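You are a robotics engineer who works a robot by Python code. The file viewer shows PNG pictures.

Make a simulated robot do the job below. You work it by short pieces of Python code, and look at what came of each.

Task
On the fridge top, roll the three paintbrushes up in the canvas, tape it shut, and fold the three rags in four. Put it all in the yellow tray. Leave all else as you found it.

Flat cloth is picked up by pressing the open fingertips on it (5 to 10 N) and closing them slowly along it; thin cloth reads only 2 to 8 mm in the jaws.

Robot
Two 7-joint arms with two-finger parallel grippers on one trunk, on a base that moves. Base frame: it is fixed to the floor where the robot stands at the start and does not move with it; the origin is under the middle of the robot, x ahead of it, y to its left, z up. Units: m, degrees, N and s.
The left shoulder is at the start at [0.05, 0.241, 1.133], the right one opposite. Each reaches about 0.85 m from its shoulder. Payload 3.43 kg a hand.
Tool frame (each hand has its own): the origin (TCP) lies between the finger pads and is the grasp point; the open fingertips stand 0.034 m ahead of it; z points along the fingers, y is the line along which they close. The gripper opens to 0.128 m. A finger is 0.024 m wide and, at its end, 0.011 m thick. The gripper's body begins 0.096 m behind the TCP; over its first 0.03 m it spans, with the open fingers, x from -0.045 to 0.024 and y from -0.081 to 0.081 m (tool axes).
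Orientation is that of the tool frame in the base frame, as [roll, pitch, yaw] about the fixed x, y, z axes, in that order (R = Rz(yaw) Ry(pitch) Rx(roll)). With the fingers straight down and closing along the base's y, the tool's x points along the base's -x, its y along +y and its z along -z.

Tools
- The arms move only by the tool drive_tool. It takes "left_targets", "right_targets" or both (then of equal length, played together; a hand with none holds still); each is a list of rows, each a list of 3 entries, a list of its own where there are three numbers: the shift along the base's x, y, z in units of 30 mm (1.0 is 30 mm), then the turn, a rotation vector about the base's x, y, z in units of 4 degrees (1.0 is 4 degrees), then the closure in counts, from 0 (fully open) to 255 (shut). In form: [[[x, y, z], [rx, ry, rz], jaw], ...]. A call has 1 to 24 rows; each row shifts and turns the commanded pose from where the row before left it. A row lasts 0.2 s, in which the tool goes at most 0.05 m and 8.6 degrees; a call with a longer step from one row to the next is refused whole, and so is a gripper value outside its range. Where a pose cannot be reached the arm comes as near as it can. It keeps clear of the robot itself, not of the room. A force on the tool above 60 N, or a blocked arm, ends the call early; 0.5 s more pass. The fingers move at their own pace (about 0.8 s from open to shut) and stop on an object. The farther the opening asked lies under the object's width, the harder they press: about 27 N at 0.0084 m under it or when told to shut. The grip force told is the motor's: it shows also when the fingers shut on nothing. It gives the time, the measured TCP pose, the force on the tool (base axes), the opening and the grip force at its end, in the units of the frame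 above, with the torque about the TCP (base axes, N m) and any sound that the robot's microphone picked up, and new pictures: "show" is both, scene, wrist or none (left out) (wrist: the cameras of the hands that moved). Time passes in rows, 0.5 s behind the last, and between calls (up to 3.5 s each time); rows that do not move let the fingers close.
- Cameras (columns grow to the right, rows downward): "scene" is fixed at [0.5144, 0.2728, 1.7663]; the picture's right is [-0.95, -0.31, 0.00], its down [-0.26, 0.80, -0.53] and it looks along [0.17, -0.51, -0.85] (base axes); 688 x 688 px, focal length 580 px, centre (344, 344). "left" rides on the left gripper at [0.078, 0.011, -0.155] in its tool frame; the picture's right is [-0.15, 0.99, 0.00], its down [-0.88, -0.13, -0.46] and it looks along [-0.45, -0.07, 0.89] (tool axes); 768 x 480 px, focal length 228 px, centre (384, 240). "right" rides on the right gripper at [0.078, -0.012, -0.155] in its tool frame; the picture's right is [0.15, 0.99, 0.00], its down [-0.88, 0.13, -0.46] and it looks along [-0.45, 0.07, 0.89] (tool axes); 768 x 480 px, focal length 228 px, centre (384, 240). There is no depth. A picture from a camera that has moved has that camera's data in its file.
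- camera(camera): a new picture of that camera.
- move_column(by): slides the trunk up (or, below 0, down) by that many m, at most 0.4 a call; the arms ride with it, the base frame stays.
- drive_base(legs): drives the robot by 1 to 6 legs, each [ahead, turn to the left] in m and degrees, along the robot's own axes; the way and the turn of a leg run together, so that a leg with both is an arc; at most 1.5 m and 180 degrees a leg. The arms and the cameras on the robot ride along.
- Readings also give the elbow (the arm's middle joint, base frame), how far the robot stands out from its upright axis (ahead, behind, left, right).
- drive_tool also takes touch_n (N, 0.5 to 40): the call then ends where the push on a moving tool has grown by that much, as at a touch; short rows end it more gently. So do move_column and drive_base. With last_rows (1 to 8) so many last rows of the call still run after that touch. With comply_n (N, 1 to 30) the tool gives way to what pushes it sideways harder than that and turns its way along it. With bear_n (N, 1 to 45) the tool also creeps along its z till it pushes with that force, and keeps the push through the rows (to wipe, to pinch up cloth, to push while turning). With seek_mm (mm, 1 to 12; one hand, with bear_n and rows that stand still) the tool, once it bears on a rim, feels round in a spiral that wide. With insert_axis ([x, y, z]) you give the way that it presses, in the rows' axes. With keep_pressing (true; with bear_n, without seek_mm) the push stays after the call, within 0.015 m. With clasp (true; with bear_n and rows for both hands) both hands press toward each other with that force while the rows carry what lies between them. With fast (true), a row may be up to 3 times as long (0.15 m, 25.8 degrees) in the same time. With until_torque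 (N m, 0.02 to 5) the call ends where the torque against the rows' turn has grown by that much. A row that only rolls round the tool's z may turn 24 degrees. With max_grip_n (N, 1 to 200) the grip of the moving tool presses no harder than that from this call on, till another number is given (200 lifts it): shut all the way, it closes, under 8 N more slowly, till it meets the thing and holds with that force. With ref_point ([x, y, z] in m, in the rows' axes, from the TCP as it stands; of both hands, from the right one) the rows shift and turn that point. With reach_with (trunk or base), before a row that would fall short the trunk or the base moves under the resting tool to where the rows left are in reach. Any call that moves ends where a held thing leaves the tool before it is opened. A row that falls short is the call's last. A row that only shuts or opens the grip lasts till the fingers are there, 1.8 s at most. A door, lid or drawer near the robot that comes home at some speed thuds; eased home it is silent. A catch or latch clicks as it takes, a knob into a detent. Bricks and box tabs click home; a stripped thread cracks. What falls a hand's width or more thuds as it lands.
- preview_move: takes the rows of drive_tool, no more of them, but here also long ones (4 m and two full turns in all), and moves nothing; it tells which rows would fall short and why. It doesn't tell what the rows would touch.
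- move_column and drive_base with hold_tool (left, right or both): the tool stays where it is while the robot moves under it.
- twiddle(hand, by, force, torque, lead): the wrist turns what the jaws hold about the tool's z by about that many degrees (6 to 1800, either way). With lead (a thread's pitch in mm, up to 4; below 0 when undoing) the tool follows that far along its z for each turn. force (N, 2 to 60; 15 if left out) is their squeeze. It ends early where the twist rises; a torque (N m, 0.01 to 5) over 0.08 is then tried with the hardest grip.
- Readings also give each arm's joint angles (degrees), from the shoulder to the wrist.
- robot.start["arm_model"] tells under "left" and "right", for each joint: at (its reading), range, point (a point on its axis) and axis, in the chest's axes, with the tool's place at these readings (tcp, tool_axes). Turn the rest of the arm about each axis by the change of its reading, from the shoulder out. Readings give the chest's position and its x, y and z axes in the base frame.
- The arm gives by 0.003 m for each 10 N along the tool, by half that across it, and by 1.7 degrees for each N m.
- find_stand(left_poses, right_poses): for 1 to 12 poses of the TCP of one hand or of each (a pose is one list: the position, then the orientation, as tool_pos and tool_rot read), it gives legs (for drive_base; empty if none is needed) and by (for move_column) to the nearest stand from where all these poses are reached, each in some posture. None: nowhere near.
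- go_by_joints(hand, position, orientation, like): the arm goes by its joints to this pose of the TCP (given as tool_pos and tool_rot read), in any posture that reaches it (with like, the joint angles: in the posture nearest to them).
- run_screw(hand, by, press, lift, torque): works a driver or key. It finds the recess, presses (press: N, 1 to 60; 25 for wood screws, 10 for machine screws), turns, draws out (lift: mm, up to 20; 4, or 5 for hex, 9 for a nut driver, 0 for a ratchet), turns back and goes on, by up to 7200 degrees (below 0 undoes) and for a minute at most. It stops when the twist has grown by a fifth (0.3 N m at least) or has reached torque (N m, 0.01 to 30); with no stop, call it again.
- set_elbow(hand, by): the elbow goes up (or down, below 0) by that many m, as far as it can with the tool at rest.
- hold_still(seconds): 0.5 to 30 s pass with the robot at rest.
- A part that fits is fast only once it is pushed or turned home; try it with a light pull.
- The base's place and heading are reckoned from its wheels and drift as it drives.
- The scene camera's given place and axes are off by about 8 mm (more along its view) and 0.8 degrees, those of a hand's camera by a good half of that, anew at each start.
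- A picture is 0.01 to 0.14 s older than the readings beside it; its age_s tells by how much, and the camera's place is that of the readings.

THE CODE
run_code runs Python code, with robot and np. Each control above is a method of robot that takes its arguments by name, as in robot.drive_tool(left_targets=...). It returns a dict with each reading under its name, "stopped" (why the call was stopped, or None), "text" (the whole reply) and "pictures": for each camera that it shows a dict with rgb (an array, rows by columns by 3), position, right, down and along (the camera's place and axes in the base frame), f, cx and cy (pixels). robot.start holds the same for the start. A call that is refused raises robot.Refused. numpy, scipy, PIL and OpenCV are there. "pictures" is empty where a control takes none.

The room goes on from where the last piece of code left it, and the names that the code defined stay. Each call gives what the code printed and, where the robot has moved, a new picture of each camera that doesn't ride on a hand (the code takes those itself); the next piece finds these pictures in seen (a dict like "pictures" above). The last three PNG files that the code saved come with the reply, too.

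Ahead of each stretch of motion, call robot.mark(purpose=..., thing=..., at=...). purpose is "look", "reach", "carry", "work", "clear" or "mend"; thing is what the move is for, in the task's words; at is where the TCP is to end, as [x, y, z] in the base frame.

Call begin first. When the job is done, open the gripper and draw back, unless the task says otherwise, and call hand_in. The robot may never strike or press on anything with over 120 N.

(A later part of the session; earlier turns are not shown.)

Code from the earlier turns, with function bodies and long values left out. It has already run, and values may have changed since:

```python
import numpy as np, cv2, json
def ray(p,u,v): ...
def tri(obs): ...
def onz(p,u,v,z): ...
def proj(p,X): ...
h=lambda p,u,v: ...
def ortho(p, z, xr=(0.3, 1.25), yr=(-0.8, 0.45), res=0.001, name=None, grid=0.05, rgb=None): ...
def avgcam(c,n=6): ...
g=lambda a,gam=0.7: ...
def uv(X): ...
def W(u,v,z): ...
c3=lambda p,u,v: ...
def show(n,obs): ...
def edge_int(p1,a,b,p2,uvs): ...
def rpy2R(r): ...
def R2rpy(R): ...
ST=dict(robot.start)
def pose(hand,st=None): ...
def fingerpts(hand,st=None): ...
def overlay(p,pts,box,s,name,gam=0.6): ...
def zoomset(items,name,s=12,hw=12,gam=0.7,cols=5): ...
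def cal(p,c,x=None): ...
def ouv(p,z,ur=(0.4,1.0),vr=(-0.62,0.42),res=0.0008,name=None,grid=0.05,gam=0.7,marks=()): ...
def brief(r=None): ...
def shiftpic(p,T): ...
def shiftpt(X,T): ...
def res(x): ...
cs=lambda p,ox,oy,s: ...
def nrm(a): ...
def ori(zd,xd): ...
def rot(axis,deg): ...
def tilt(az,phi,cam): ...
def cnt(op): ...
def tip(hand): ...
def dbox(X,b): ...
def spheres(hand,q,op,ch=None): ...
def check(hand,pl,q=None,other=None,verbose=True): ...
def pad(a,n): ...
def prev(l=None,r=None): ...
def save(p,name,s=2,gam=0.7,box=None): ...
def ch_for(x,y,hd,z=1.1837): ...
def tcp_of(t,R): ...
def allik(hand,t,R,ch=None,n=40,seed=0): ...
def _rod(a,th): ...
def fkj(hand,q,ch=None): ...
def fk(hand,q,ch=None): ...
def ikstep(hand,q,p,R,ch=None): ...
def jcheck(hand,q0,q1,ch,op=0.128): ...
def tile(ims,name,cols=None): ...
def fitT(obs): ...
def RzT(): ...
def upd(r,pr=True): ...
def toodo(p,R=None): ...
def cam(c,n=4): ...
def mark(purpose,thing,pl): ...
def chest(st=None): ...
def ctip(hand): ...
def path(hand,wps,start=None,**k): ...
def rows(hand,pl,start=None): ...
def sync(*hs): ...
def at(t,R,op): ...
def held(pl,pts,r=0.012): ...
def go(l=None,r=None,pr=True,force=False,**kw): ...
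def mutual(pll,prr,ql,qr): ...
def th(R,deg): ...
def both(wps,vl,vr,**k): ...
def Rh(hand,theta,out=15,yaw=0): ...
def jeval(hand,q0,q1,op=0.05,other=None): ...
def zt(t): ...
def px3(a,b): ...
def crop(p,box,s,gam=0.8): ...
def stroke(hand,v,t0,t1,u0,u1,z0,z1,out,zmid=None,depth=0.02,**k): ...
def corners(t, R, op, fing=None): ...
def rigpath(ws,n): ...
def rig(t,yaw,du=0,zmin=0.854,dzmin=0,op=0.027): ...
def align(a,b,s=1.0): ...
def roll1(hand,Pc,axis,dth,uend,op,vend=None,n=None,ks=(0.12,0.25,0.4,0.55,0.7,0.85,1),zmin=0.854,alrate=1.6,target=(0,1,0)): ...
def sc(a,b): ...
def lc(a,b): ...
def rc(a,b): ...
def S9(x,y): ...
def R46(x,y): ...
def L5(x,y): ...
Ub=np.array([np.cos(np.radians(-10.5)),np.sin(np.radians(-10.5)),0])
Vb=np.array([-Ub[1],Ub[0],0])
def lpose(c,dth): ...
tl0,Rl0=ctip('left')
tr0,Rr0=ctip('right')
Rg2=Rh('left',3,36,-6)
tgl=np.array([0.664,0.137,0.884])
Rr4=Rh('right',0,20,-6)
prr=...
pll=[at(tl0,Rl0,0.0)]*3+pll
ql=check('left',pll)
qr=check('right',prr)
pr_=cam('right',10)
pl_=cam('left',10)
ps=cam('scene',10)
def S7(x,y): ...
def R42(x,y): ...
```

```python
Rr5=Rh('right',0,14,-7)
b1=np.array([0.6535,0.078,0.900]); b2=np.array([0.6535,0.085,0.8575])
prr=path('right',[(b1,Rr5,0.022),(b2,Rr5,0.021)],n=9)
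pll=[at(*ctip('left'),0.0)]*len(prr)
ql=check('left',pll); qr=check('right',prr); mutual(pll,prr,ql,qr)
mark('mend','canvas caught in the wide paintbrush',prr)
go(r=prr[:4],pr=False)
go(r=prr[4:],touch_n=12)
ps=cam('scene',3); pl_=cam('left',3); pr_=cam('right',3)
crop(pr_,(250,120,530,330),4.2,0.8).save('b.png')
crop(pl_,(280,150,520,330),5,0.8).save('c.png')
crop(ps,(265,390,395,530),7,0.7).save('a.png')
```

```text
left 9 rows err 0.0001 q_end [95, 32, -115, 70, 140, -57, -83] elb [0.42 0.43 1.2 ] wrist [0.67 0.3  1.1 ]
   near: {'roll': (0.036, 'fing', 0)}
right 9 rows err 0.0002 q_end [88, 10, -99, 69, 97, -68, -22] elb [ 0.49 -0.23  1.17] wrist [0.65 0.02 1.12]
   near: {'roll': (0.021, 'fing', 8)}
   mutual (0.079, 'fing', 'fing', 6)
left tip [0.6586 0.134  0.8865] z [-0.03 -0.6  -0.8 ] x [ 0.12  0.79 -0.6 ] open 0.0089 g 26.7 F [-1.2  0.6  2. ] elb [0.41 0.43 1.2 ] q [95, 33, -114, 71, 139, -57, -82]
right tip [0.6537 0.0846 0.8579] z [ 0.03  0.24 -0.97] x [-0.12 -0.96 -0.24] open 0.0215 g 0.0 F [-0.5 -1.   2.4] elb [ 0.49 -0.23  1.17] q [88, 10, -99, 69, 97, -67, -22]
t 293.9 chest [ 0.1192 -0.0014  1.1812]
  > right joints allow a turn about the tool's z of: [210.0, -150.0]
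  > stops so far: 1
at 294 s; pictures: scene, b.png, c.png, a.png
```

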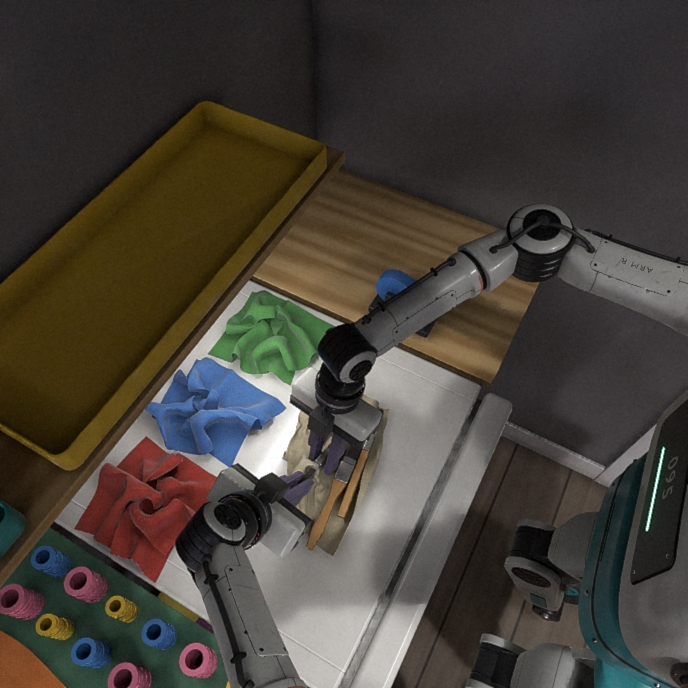

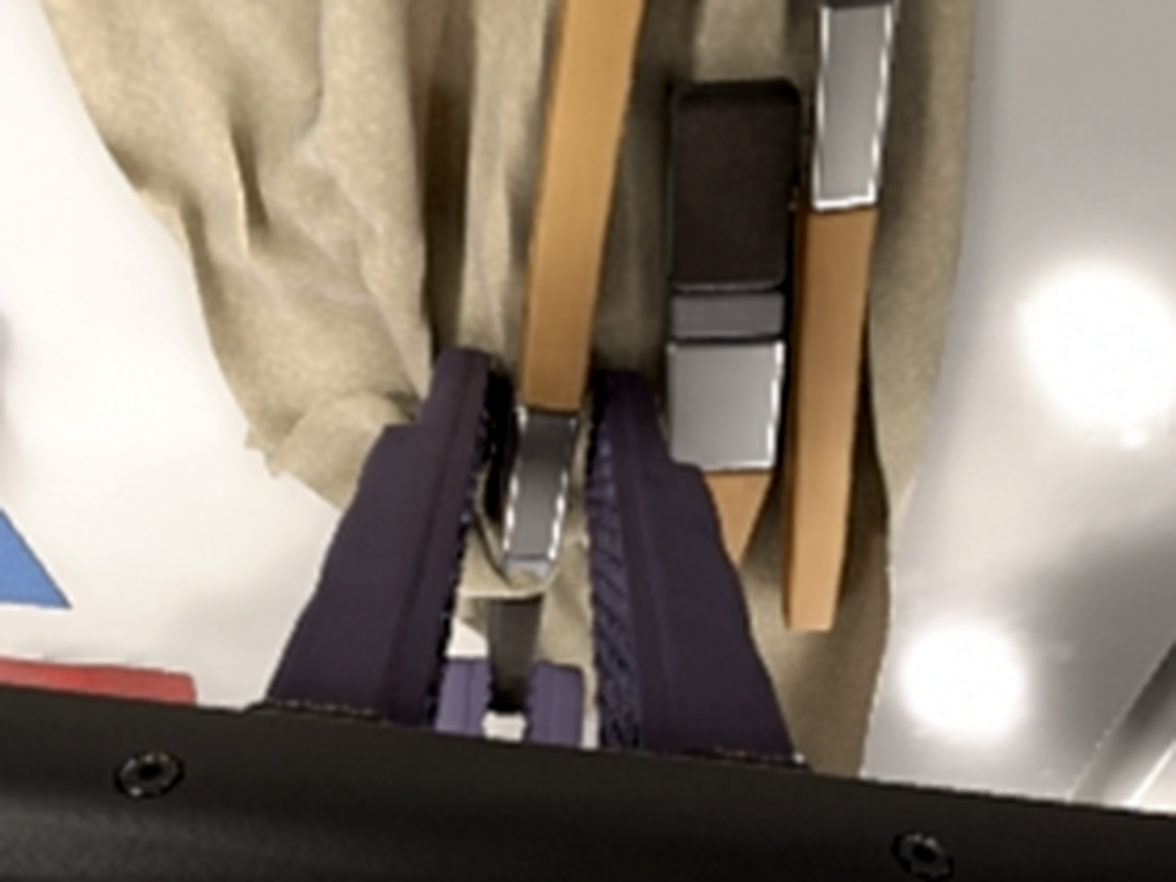

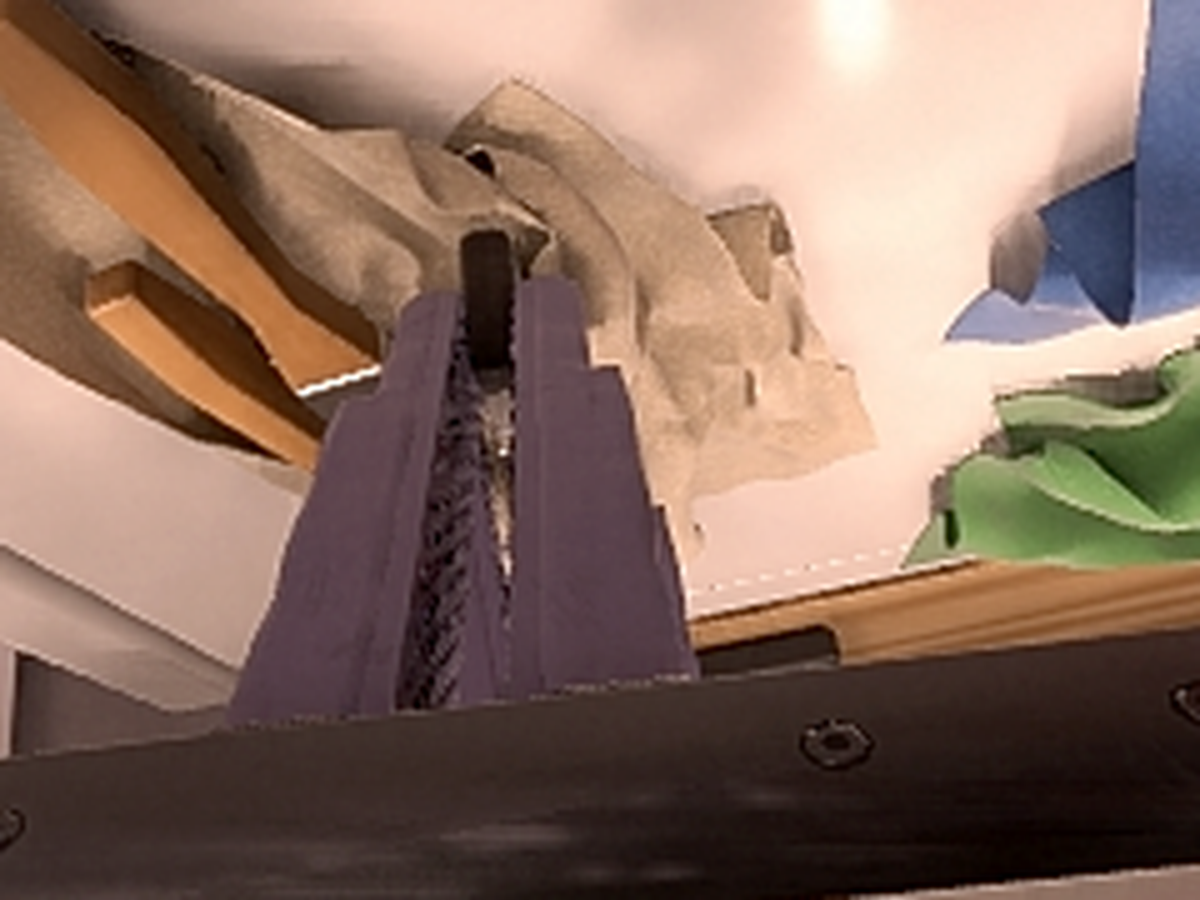

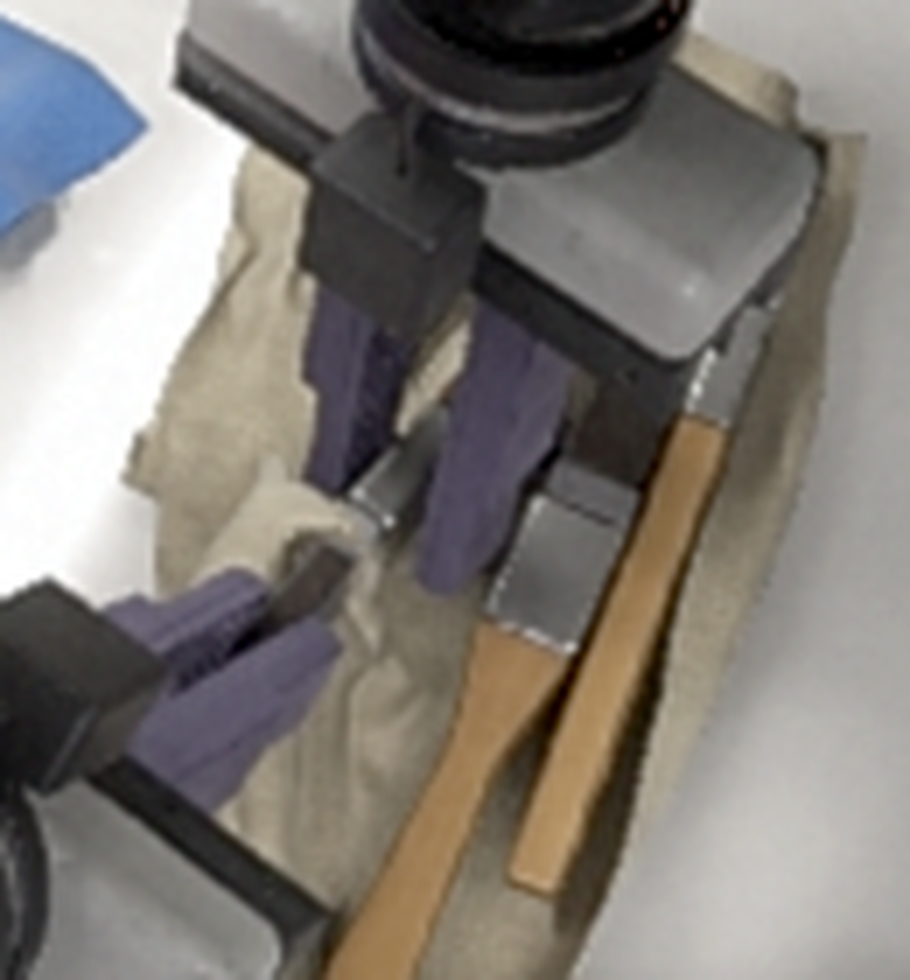

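```python
t_,R_=ctip('right')
go(r=[at(t_,R_,0.021)]*6,bear_n=34,keep_pressing=True)
t0,Rl0=ctip('left')
pll=path('left',[(t0+[0,0.002,0.040],Rl0,0.0)],n=14,ease=False)
mark('mend','wide paintbrush caught in the canvas',pll)
go(l=pll,touch_n=32)
ps=cam('scene',3); pl_=cam('left',3); pr_=cam('right',3)
crop(pr_,(250,120,530,330),4.2,0.8).save('b.png')
crop(pl_,(280,150,520,330),5,0.8).save('c.png')
crop(ps,(265,390,395,530),7,0.7).save('a.png')
```

```text
left tip [0.6573 0.1335 0.887 ] z [-0.02 -0.59 -0.81] x [ 0.13  0.8  -0.59] open 0.0089 g 27.3 F [0.  1.4 0.7] elb [0.42 0.43 1.2 ] q [95, 33, -114, 71, 139, -57, -82]
right tip [0.6552 0.0886 0.8537] z [ 0.04  0.24 -0.97] x [-0.12 -0.96 -0.25] open 0.0213 g 0.3 F [-3.4 -6.4 32.2] elb [ 0.49 -0.23  1.16] q [88, 9, -99, 68, 96, -67, -22]
t 299.0 chest [ 0.1168 -0.0018  1.1814]
  > right joints allow a turn about the tool's z of: [200.0, -150.0]
  > stops so far: 1
left tip [0.6576 0.1351 0.9277] z [-0.02 -0.59 -0.81] x [ 0.13  0.8  -0.59] open 0.0089 g 27.0 F [-1.  -1.1 -3.5] elb [0.41 0.44 1.21] q [99, 34, -112, 73, 138, -60, -79]
right tip [0.6562 0.0941 0.8538] z [ 0.04  0.26 -0.97] x [-0.11 -0.96 -0.26] open 0.0208 g 0.2 F [-0.6 -1.1 32.5] elb [ 0.49 -0.23  1.16] q [87, 9, -99, 67, 97, -66, -23]
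t 302.3 chest [ 0.1172 -0.0013  1.1814]
  > left joints allow a turn about the tool's z of: [100.0, -260.0]
  > stops so far: 1
at 303 s; pictures: scene, b.png, c.png, a.png
```

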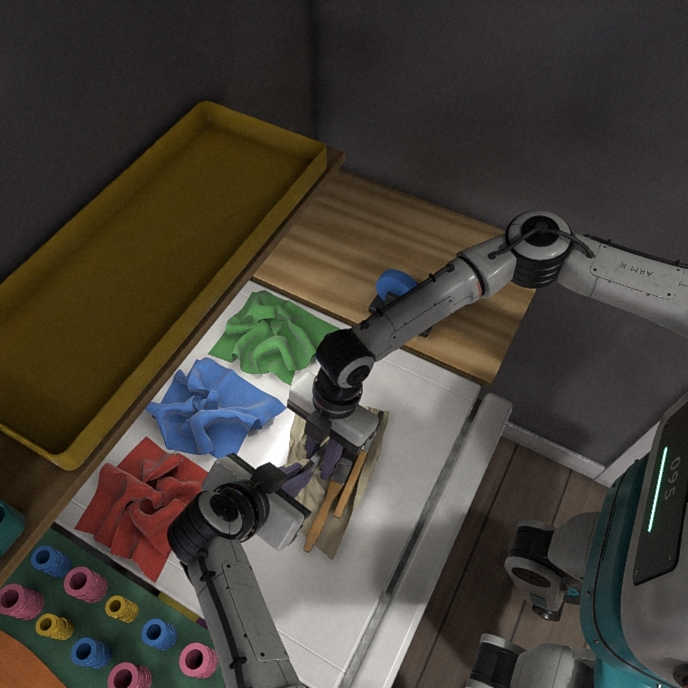

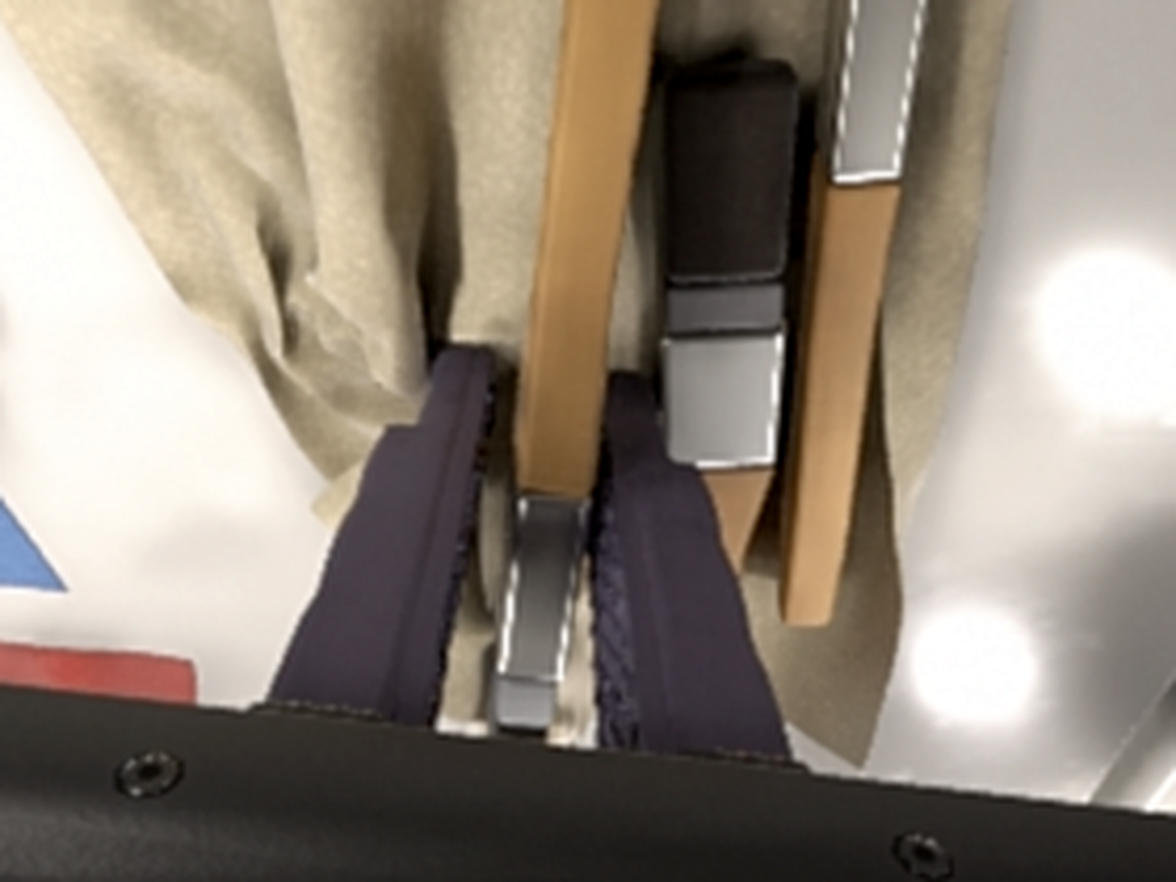

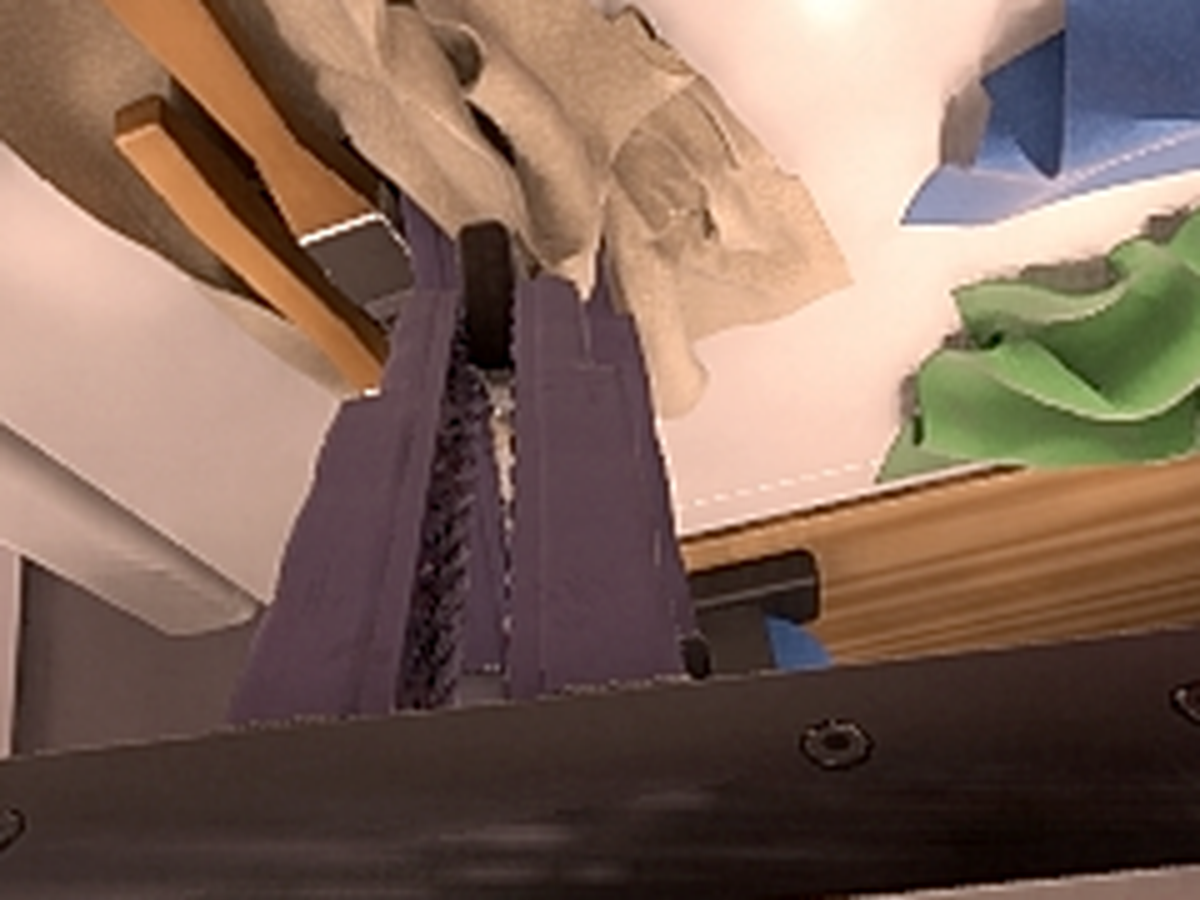

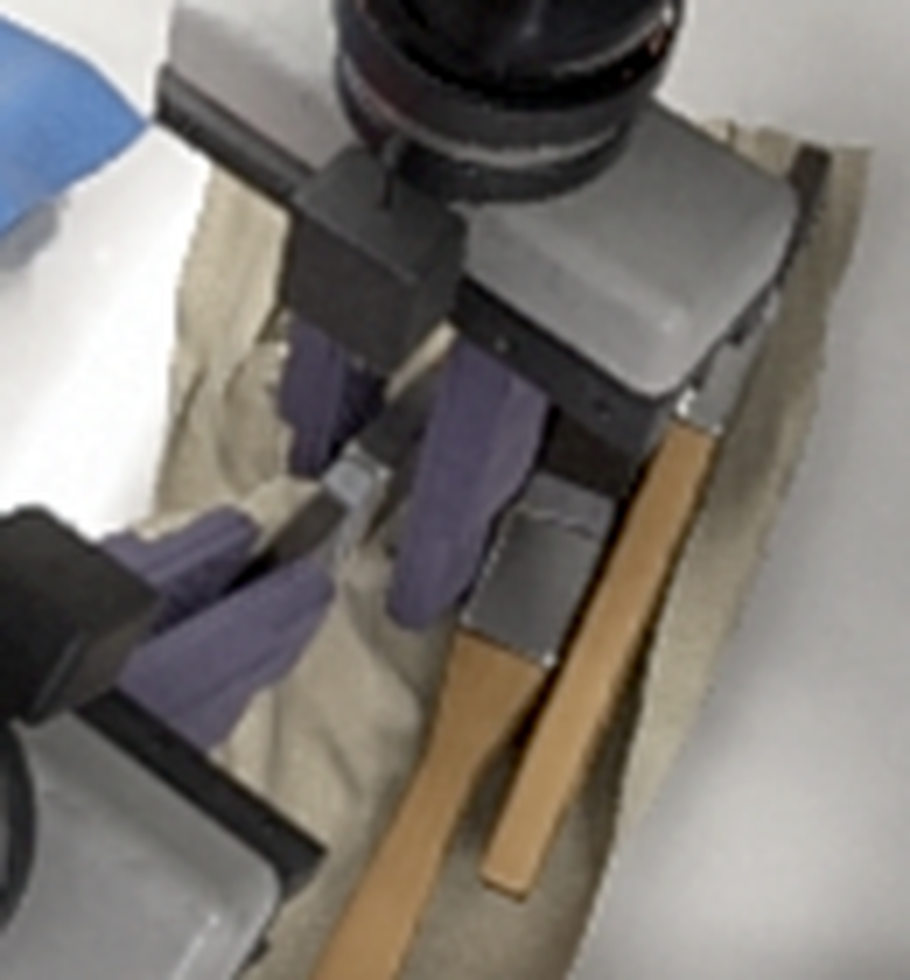

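```python
t0,Rl0=ctip('left')
pll=path('left',[(t0+[0,0.006,0.025],Rl0,0.0)],n=8,ease=False)
prr=[at(*ctip('right'),0.021)]*len(pll)
ql=check('left',pll); qr=check('right',prr); mutual(pll,prr,ql,qr)
mark('mend','wide paintbrush caught in the canvas',pll)
go(l=pll,touch_n=28)
ps=cam('scene',6); pl_=cam('left',6); pr_=cam('right',6)
crop(pr_,(250,120,530,330),4.2,0.8).save('b.png')
crop(pl_,(280,110,520,290),5,0.8).save('c.png')
crop(ps,(265,390,395,530),7,0.7).save('a.png')
```

```text
left 8 rows err 0.0001 q_end [100, 34, -112, 71, 139, -64, -78] elb [0.41 0.44 1.22] wrist [0.67 0.3  1.17]
   near: {}
right 8 rows err 0.0 q_end [88, 9, -99, 68, 96, -67, -22] elb [ 0.49 -0.23  1.17] wrist [0.65 0.02 1.12]
   near: {'roll': (0.017, 'fing', 7)}
   mutual (0.072, 'fing', 'body', 5)
left tip [0.659  0.1419 0.9515] z [-0.02 -0.59 -0.8 ] x [ 0.13  0.8  -0.59] open 0.0089 g 27.0 F [0.  0.4 1.2] elb [0.41 0.44 1.23] q [101, 34, -112, 72, 139, -63, -78]
right tip [0.6562 0.0941 0.8537] z [ 0.04  0.26 -0.97] x [-0.12 -0.96 -0.26] open 0.0208 g 0.0 F [ 0.6 -1.5 34. ] elb [ 0.49 -0.23  1.16] q [87, 9, -99, 67, 96, -66, -23]
t 305.2 chest [ 0.1168 -0.0013  1.1825]
  > left joints allow a turn about the tool's z of: [100.0, -260.0]
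  > stops so far: 1
at 305 s; pictures: scene, b.png, c.png, a.png
```

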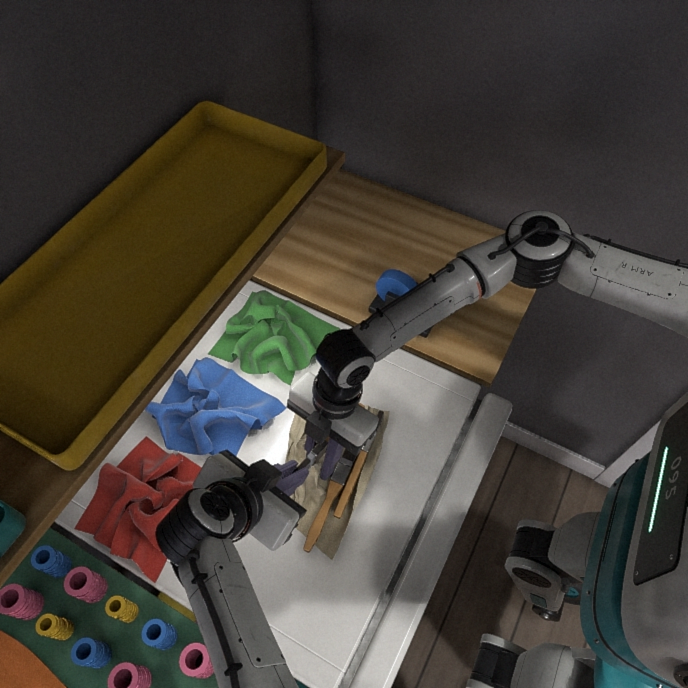

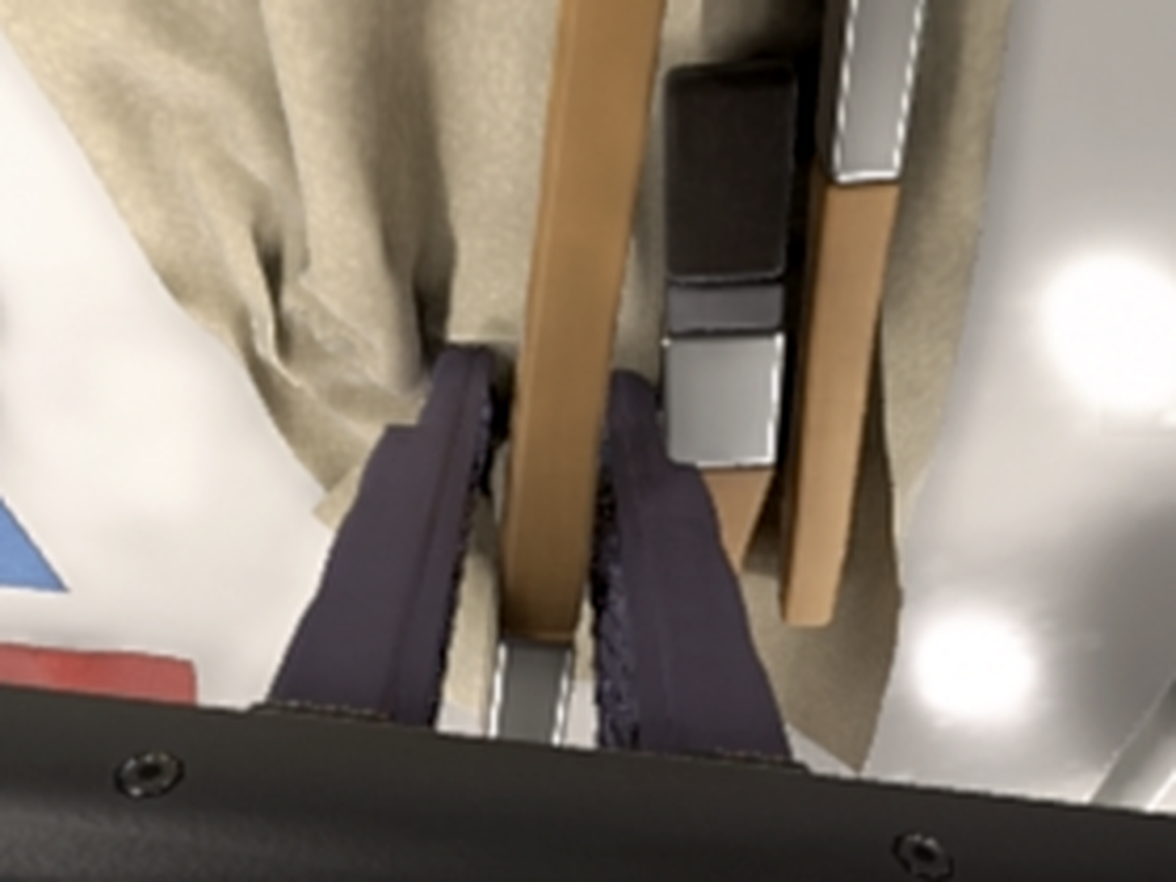

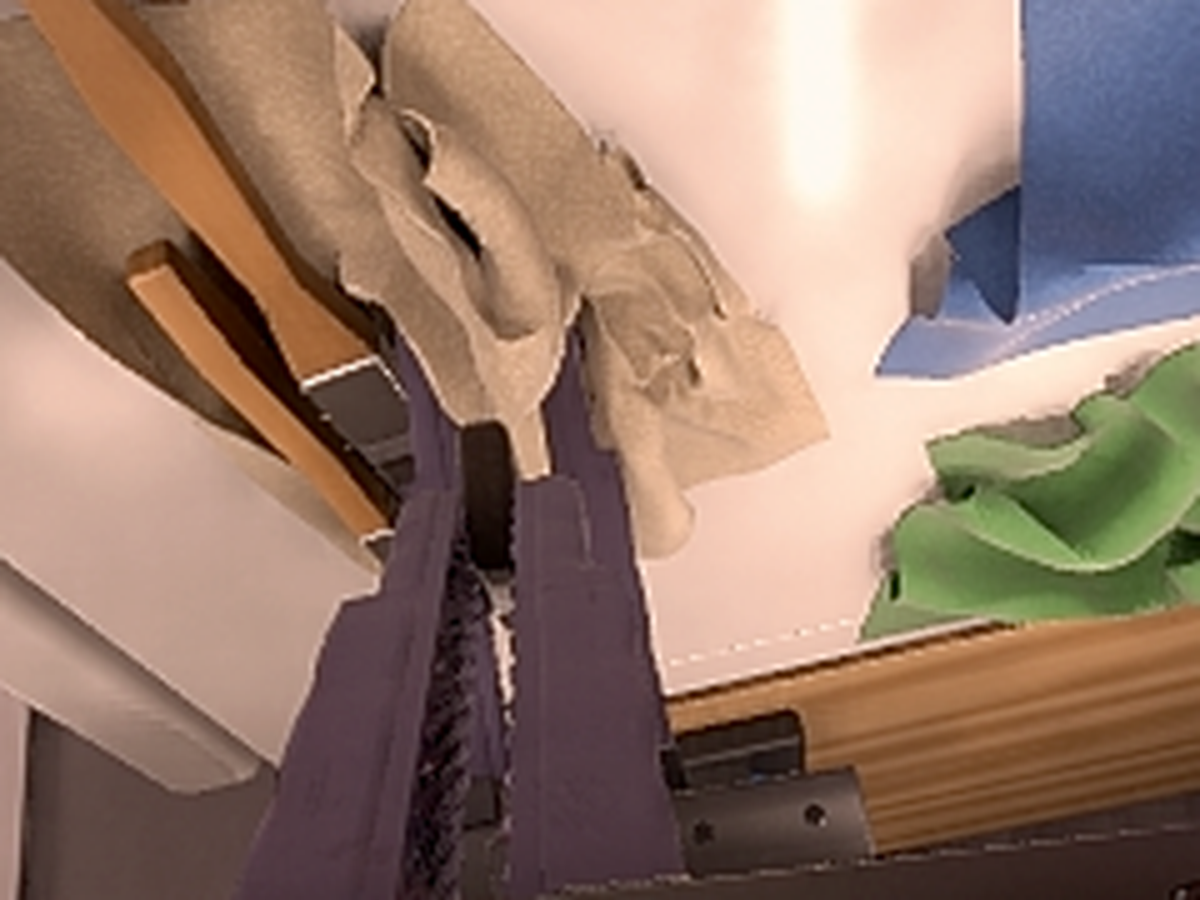

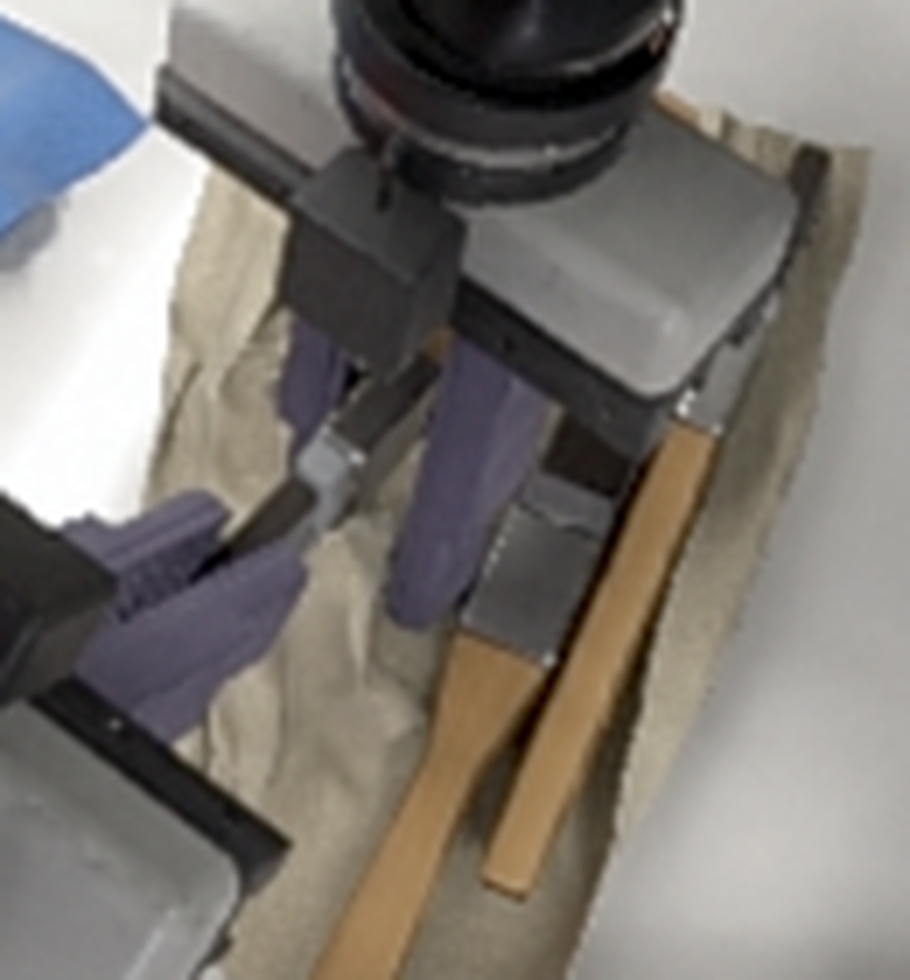

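```python
sync('right')
t_,R_=tip('right')
go(r=path('right',[(t_+[0,0,-0.003],R_,0.021)],n=3,start=(t_+[0,0,-0.012],R_,0.021)) if False else [at(t_+[0,0,-0.003],R_,0.021)],pr=False)
t0,Rl0=ctip('left')
pll=path('left',[(t0+[0.005,0.045,0.016],Rl0,0.0)],n=8)
mark('mend','wide paintbrush caught in the canvas',pll)
go(l=pll,touch_n=12)
ps=cam('scene',6); pl_=cam('left',6); pr_=cam('right',6)
crop(pr_,(200,60,580,330),3.1,0.8).save('b.png')
crop(pl_,(260,80,520,280),4.6,0.8).save('c.png')
crop(ps,(255,390,405,560),6,0.7).save('a.png')
```

```text
left tip [0.6631 0.1867 0.9679] z [-0.02 -0.6  -0.8 ] x [ 0.12  0.79 -0.59] open 0.0089 g 27.1 F [-0.6  0.3  2.2] elb [0.39 0.45 1.23] q [102, 38, -112, 69, 141, -69, -83]
right tip [0.6561 0.0942 0.8536] z [ 0.04  0.25 -0.97] x [-0.11 -0.96 -0.26] open 0.0208 g 0.1 F [-1.4 -3.2 39.5] elb [ 0.49 -0.23  1.16] q [87, 8, -99, 67, 97, -66, -23]
t 308.1 chest [ 0.1162 -0.0013  1.1821]
  > left joints allow a turn about the tool's z of: [100.0, -260.0]
  > stops so far: 1
at 308 s; pictures: scene, b.png, c.png, a.png
```

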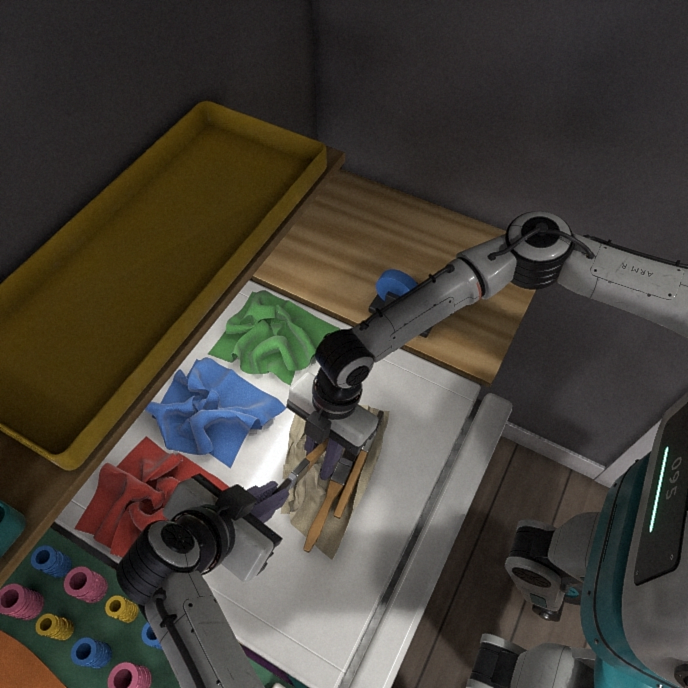

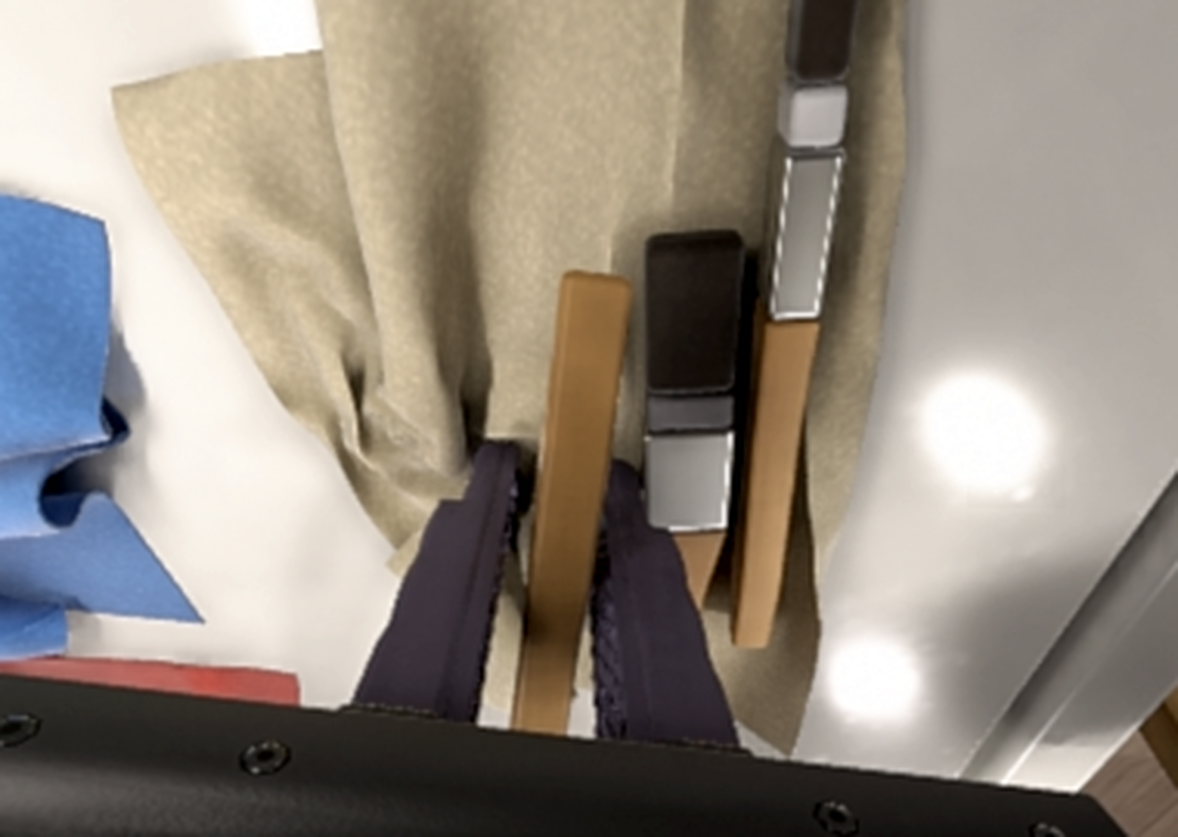

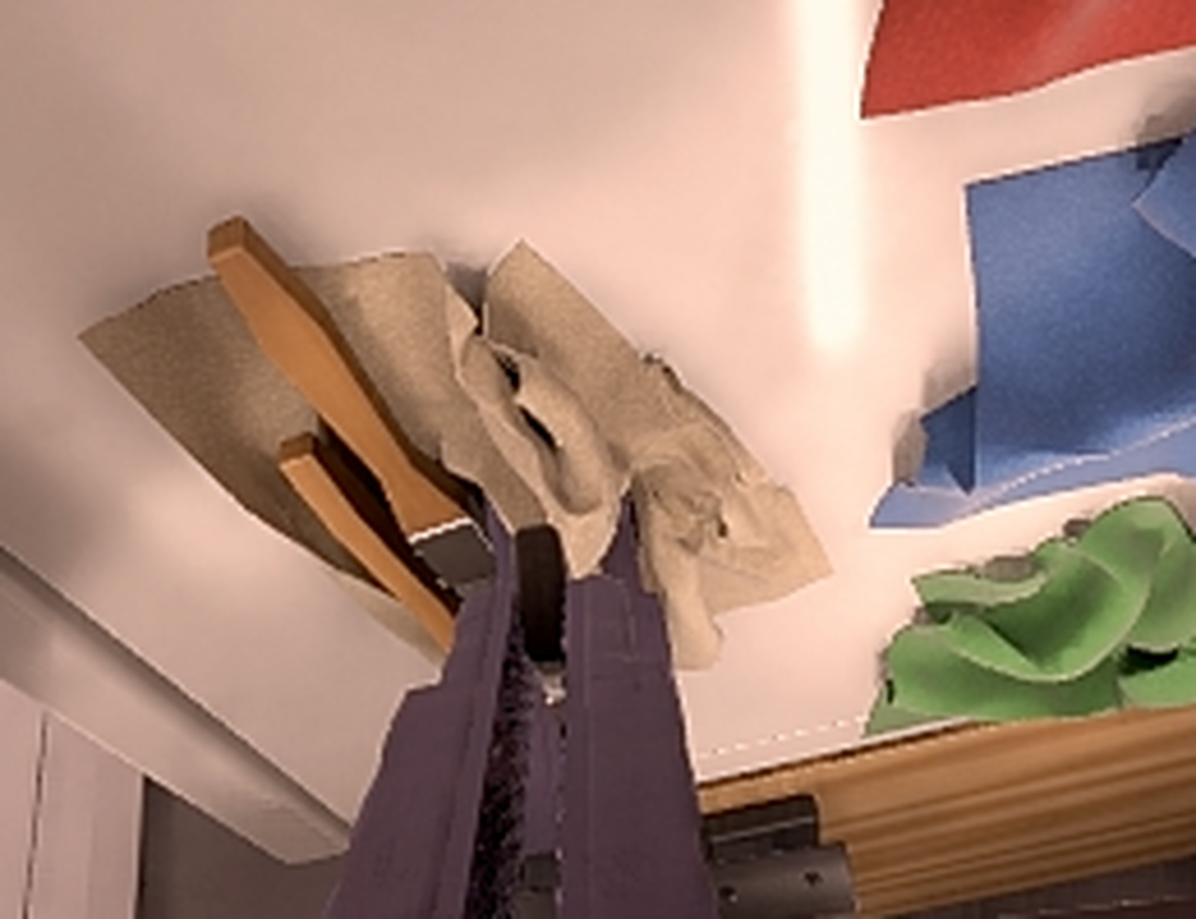

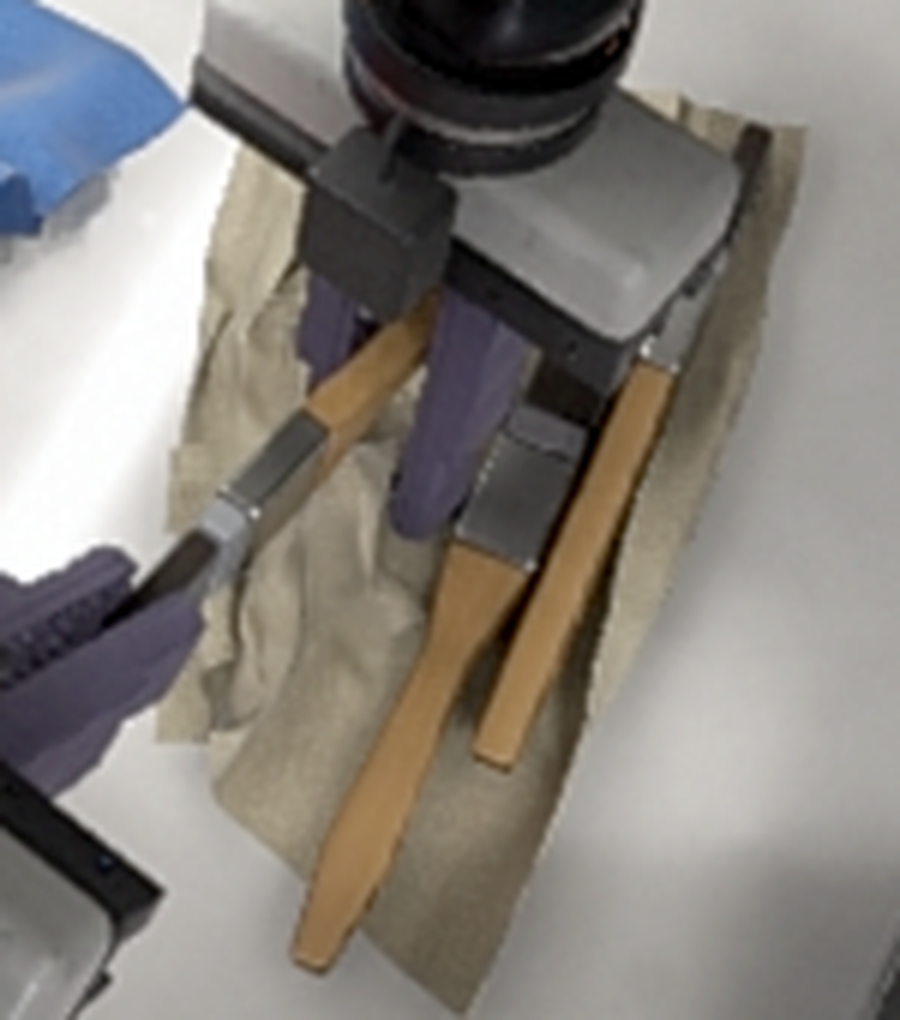

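```python
t_,R_=ctip('right')
zt=np.array([R_[:,2]@Ub,R_[:,2]@Vb,R_[2,2]])
prr=[at(t_-zt*0.007,R_,0.021),at(t_-zt*0.014,R_,0.021)]
prr+= [prr[-1]]*2
mark('mend','canvas',prr)
go(r=prr,pr=False)
print(ST['right_mean force'])
```

```text
[0.28, 3.8, 15.86]
at 309 s; pictures: scene
```

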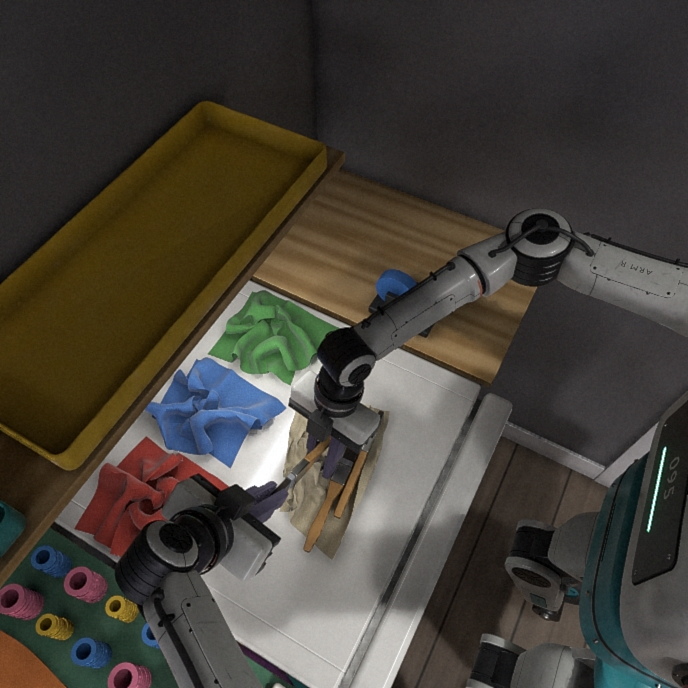

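```python
t_,R_=ctip('right'); t0,Rl0=ctip('left')
up=t_+np.array([0,0,0.0055])
prr=[at(up,R_,0.021)]+path('right',[(up+[-0.055,0,0],R_,0.021)],n=8,start=(up,R_,0.021))
pll=[at(t0,Rl0,0.0)]+path('left',[(t0+[-0.055,0,0],Rl0,0.0)],n=8)
mark('mend','canvas',prr)
go(l=pll,r=prr)
ps=cam('scene',4); pl_=cam('left',4); pr_=cam('right',4)
crop(pr_,(200,60,580,330),3.1,0.8).save('b.png')
crop(pl_,(260,80,520,280),4.6,0.8).save('c.png')
ouv(ps,0.851,(0.46,0.82),(-0.12,0.32),0.0005,'a.png',0.02,0.8)
```

```text
left tip [0.6079 0.1864 0.9676] z [-0.03 -0.6  -0.8 ] x [ 0.12  0.79 -0.59] open 0.0089 g 27.2 F [1.4 1.3 0.5] elb [0.36 0.49 1.24] q [107, 47, -115, 87, 137, -63, -77]
right tip [0.5995 0.0876 0.8537] z [ 0.03  0.24 -0.97] x [-0.12 -0.96 -0.25] open 0.0211 g 0.0 F [ 2.7 -0.1  9.1] elb [ 0.49 -0.25  1.17] q [89, 14, -101, 84, 93, -65, -10]
t 311.9 chest [ 0.1188 -0.0014  1.1818]
  > left joints allow a turn about the tool's z of: [100.0, -260.0]
  > right joints allow a turn about the tool's z of: [180.0, -160.0]
  > stops so far: 1
at 312 s; pictures: scene, b.png, c.png, a.png
```

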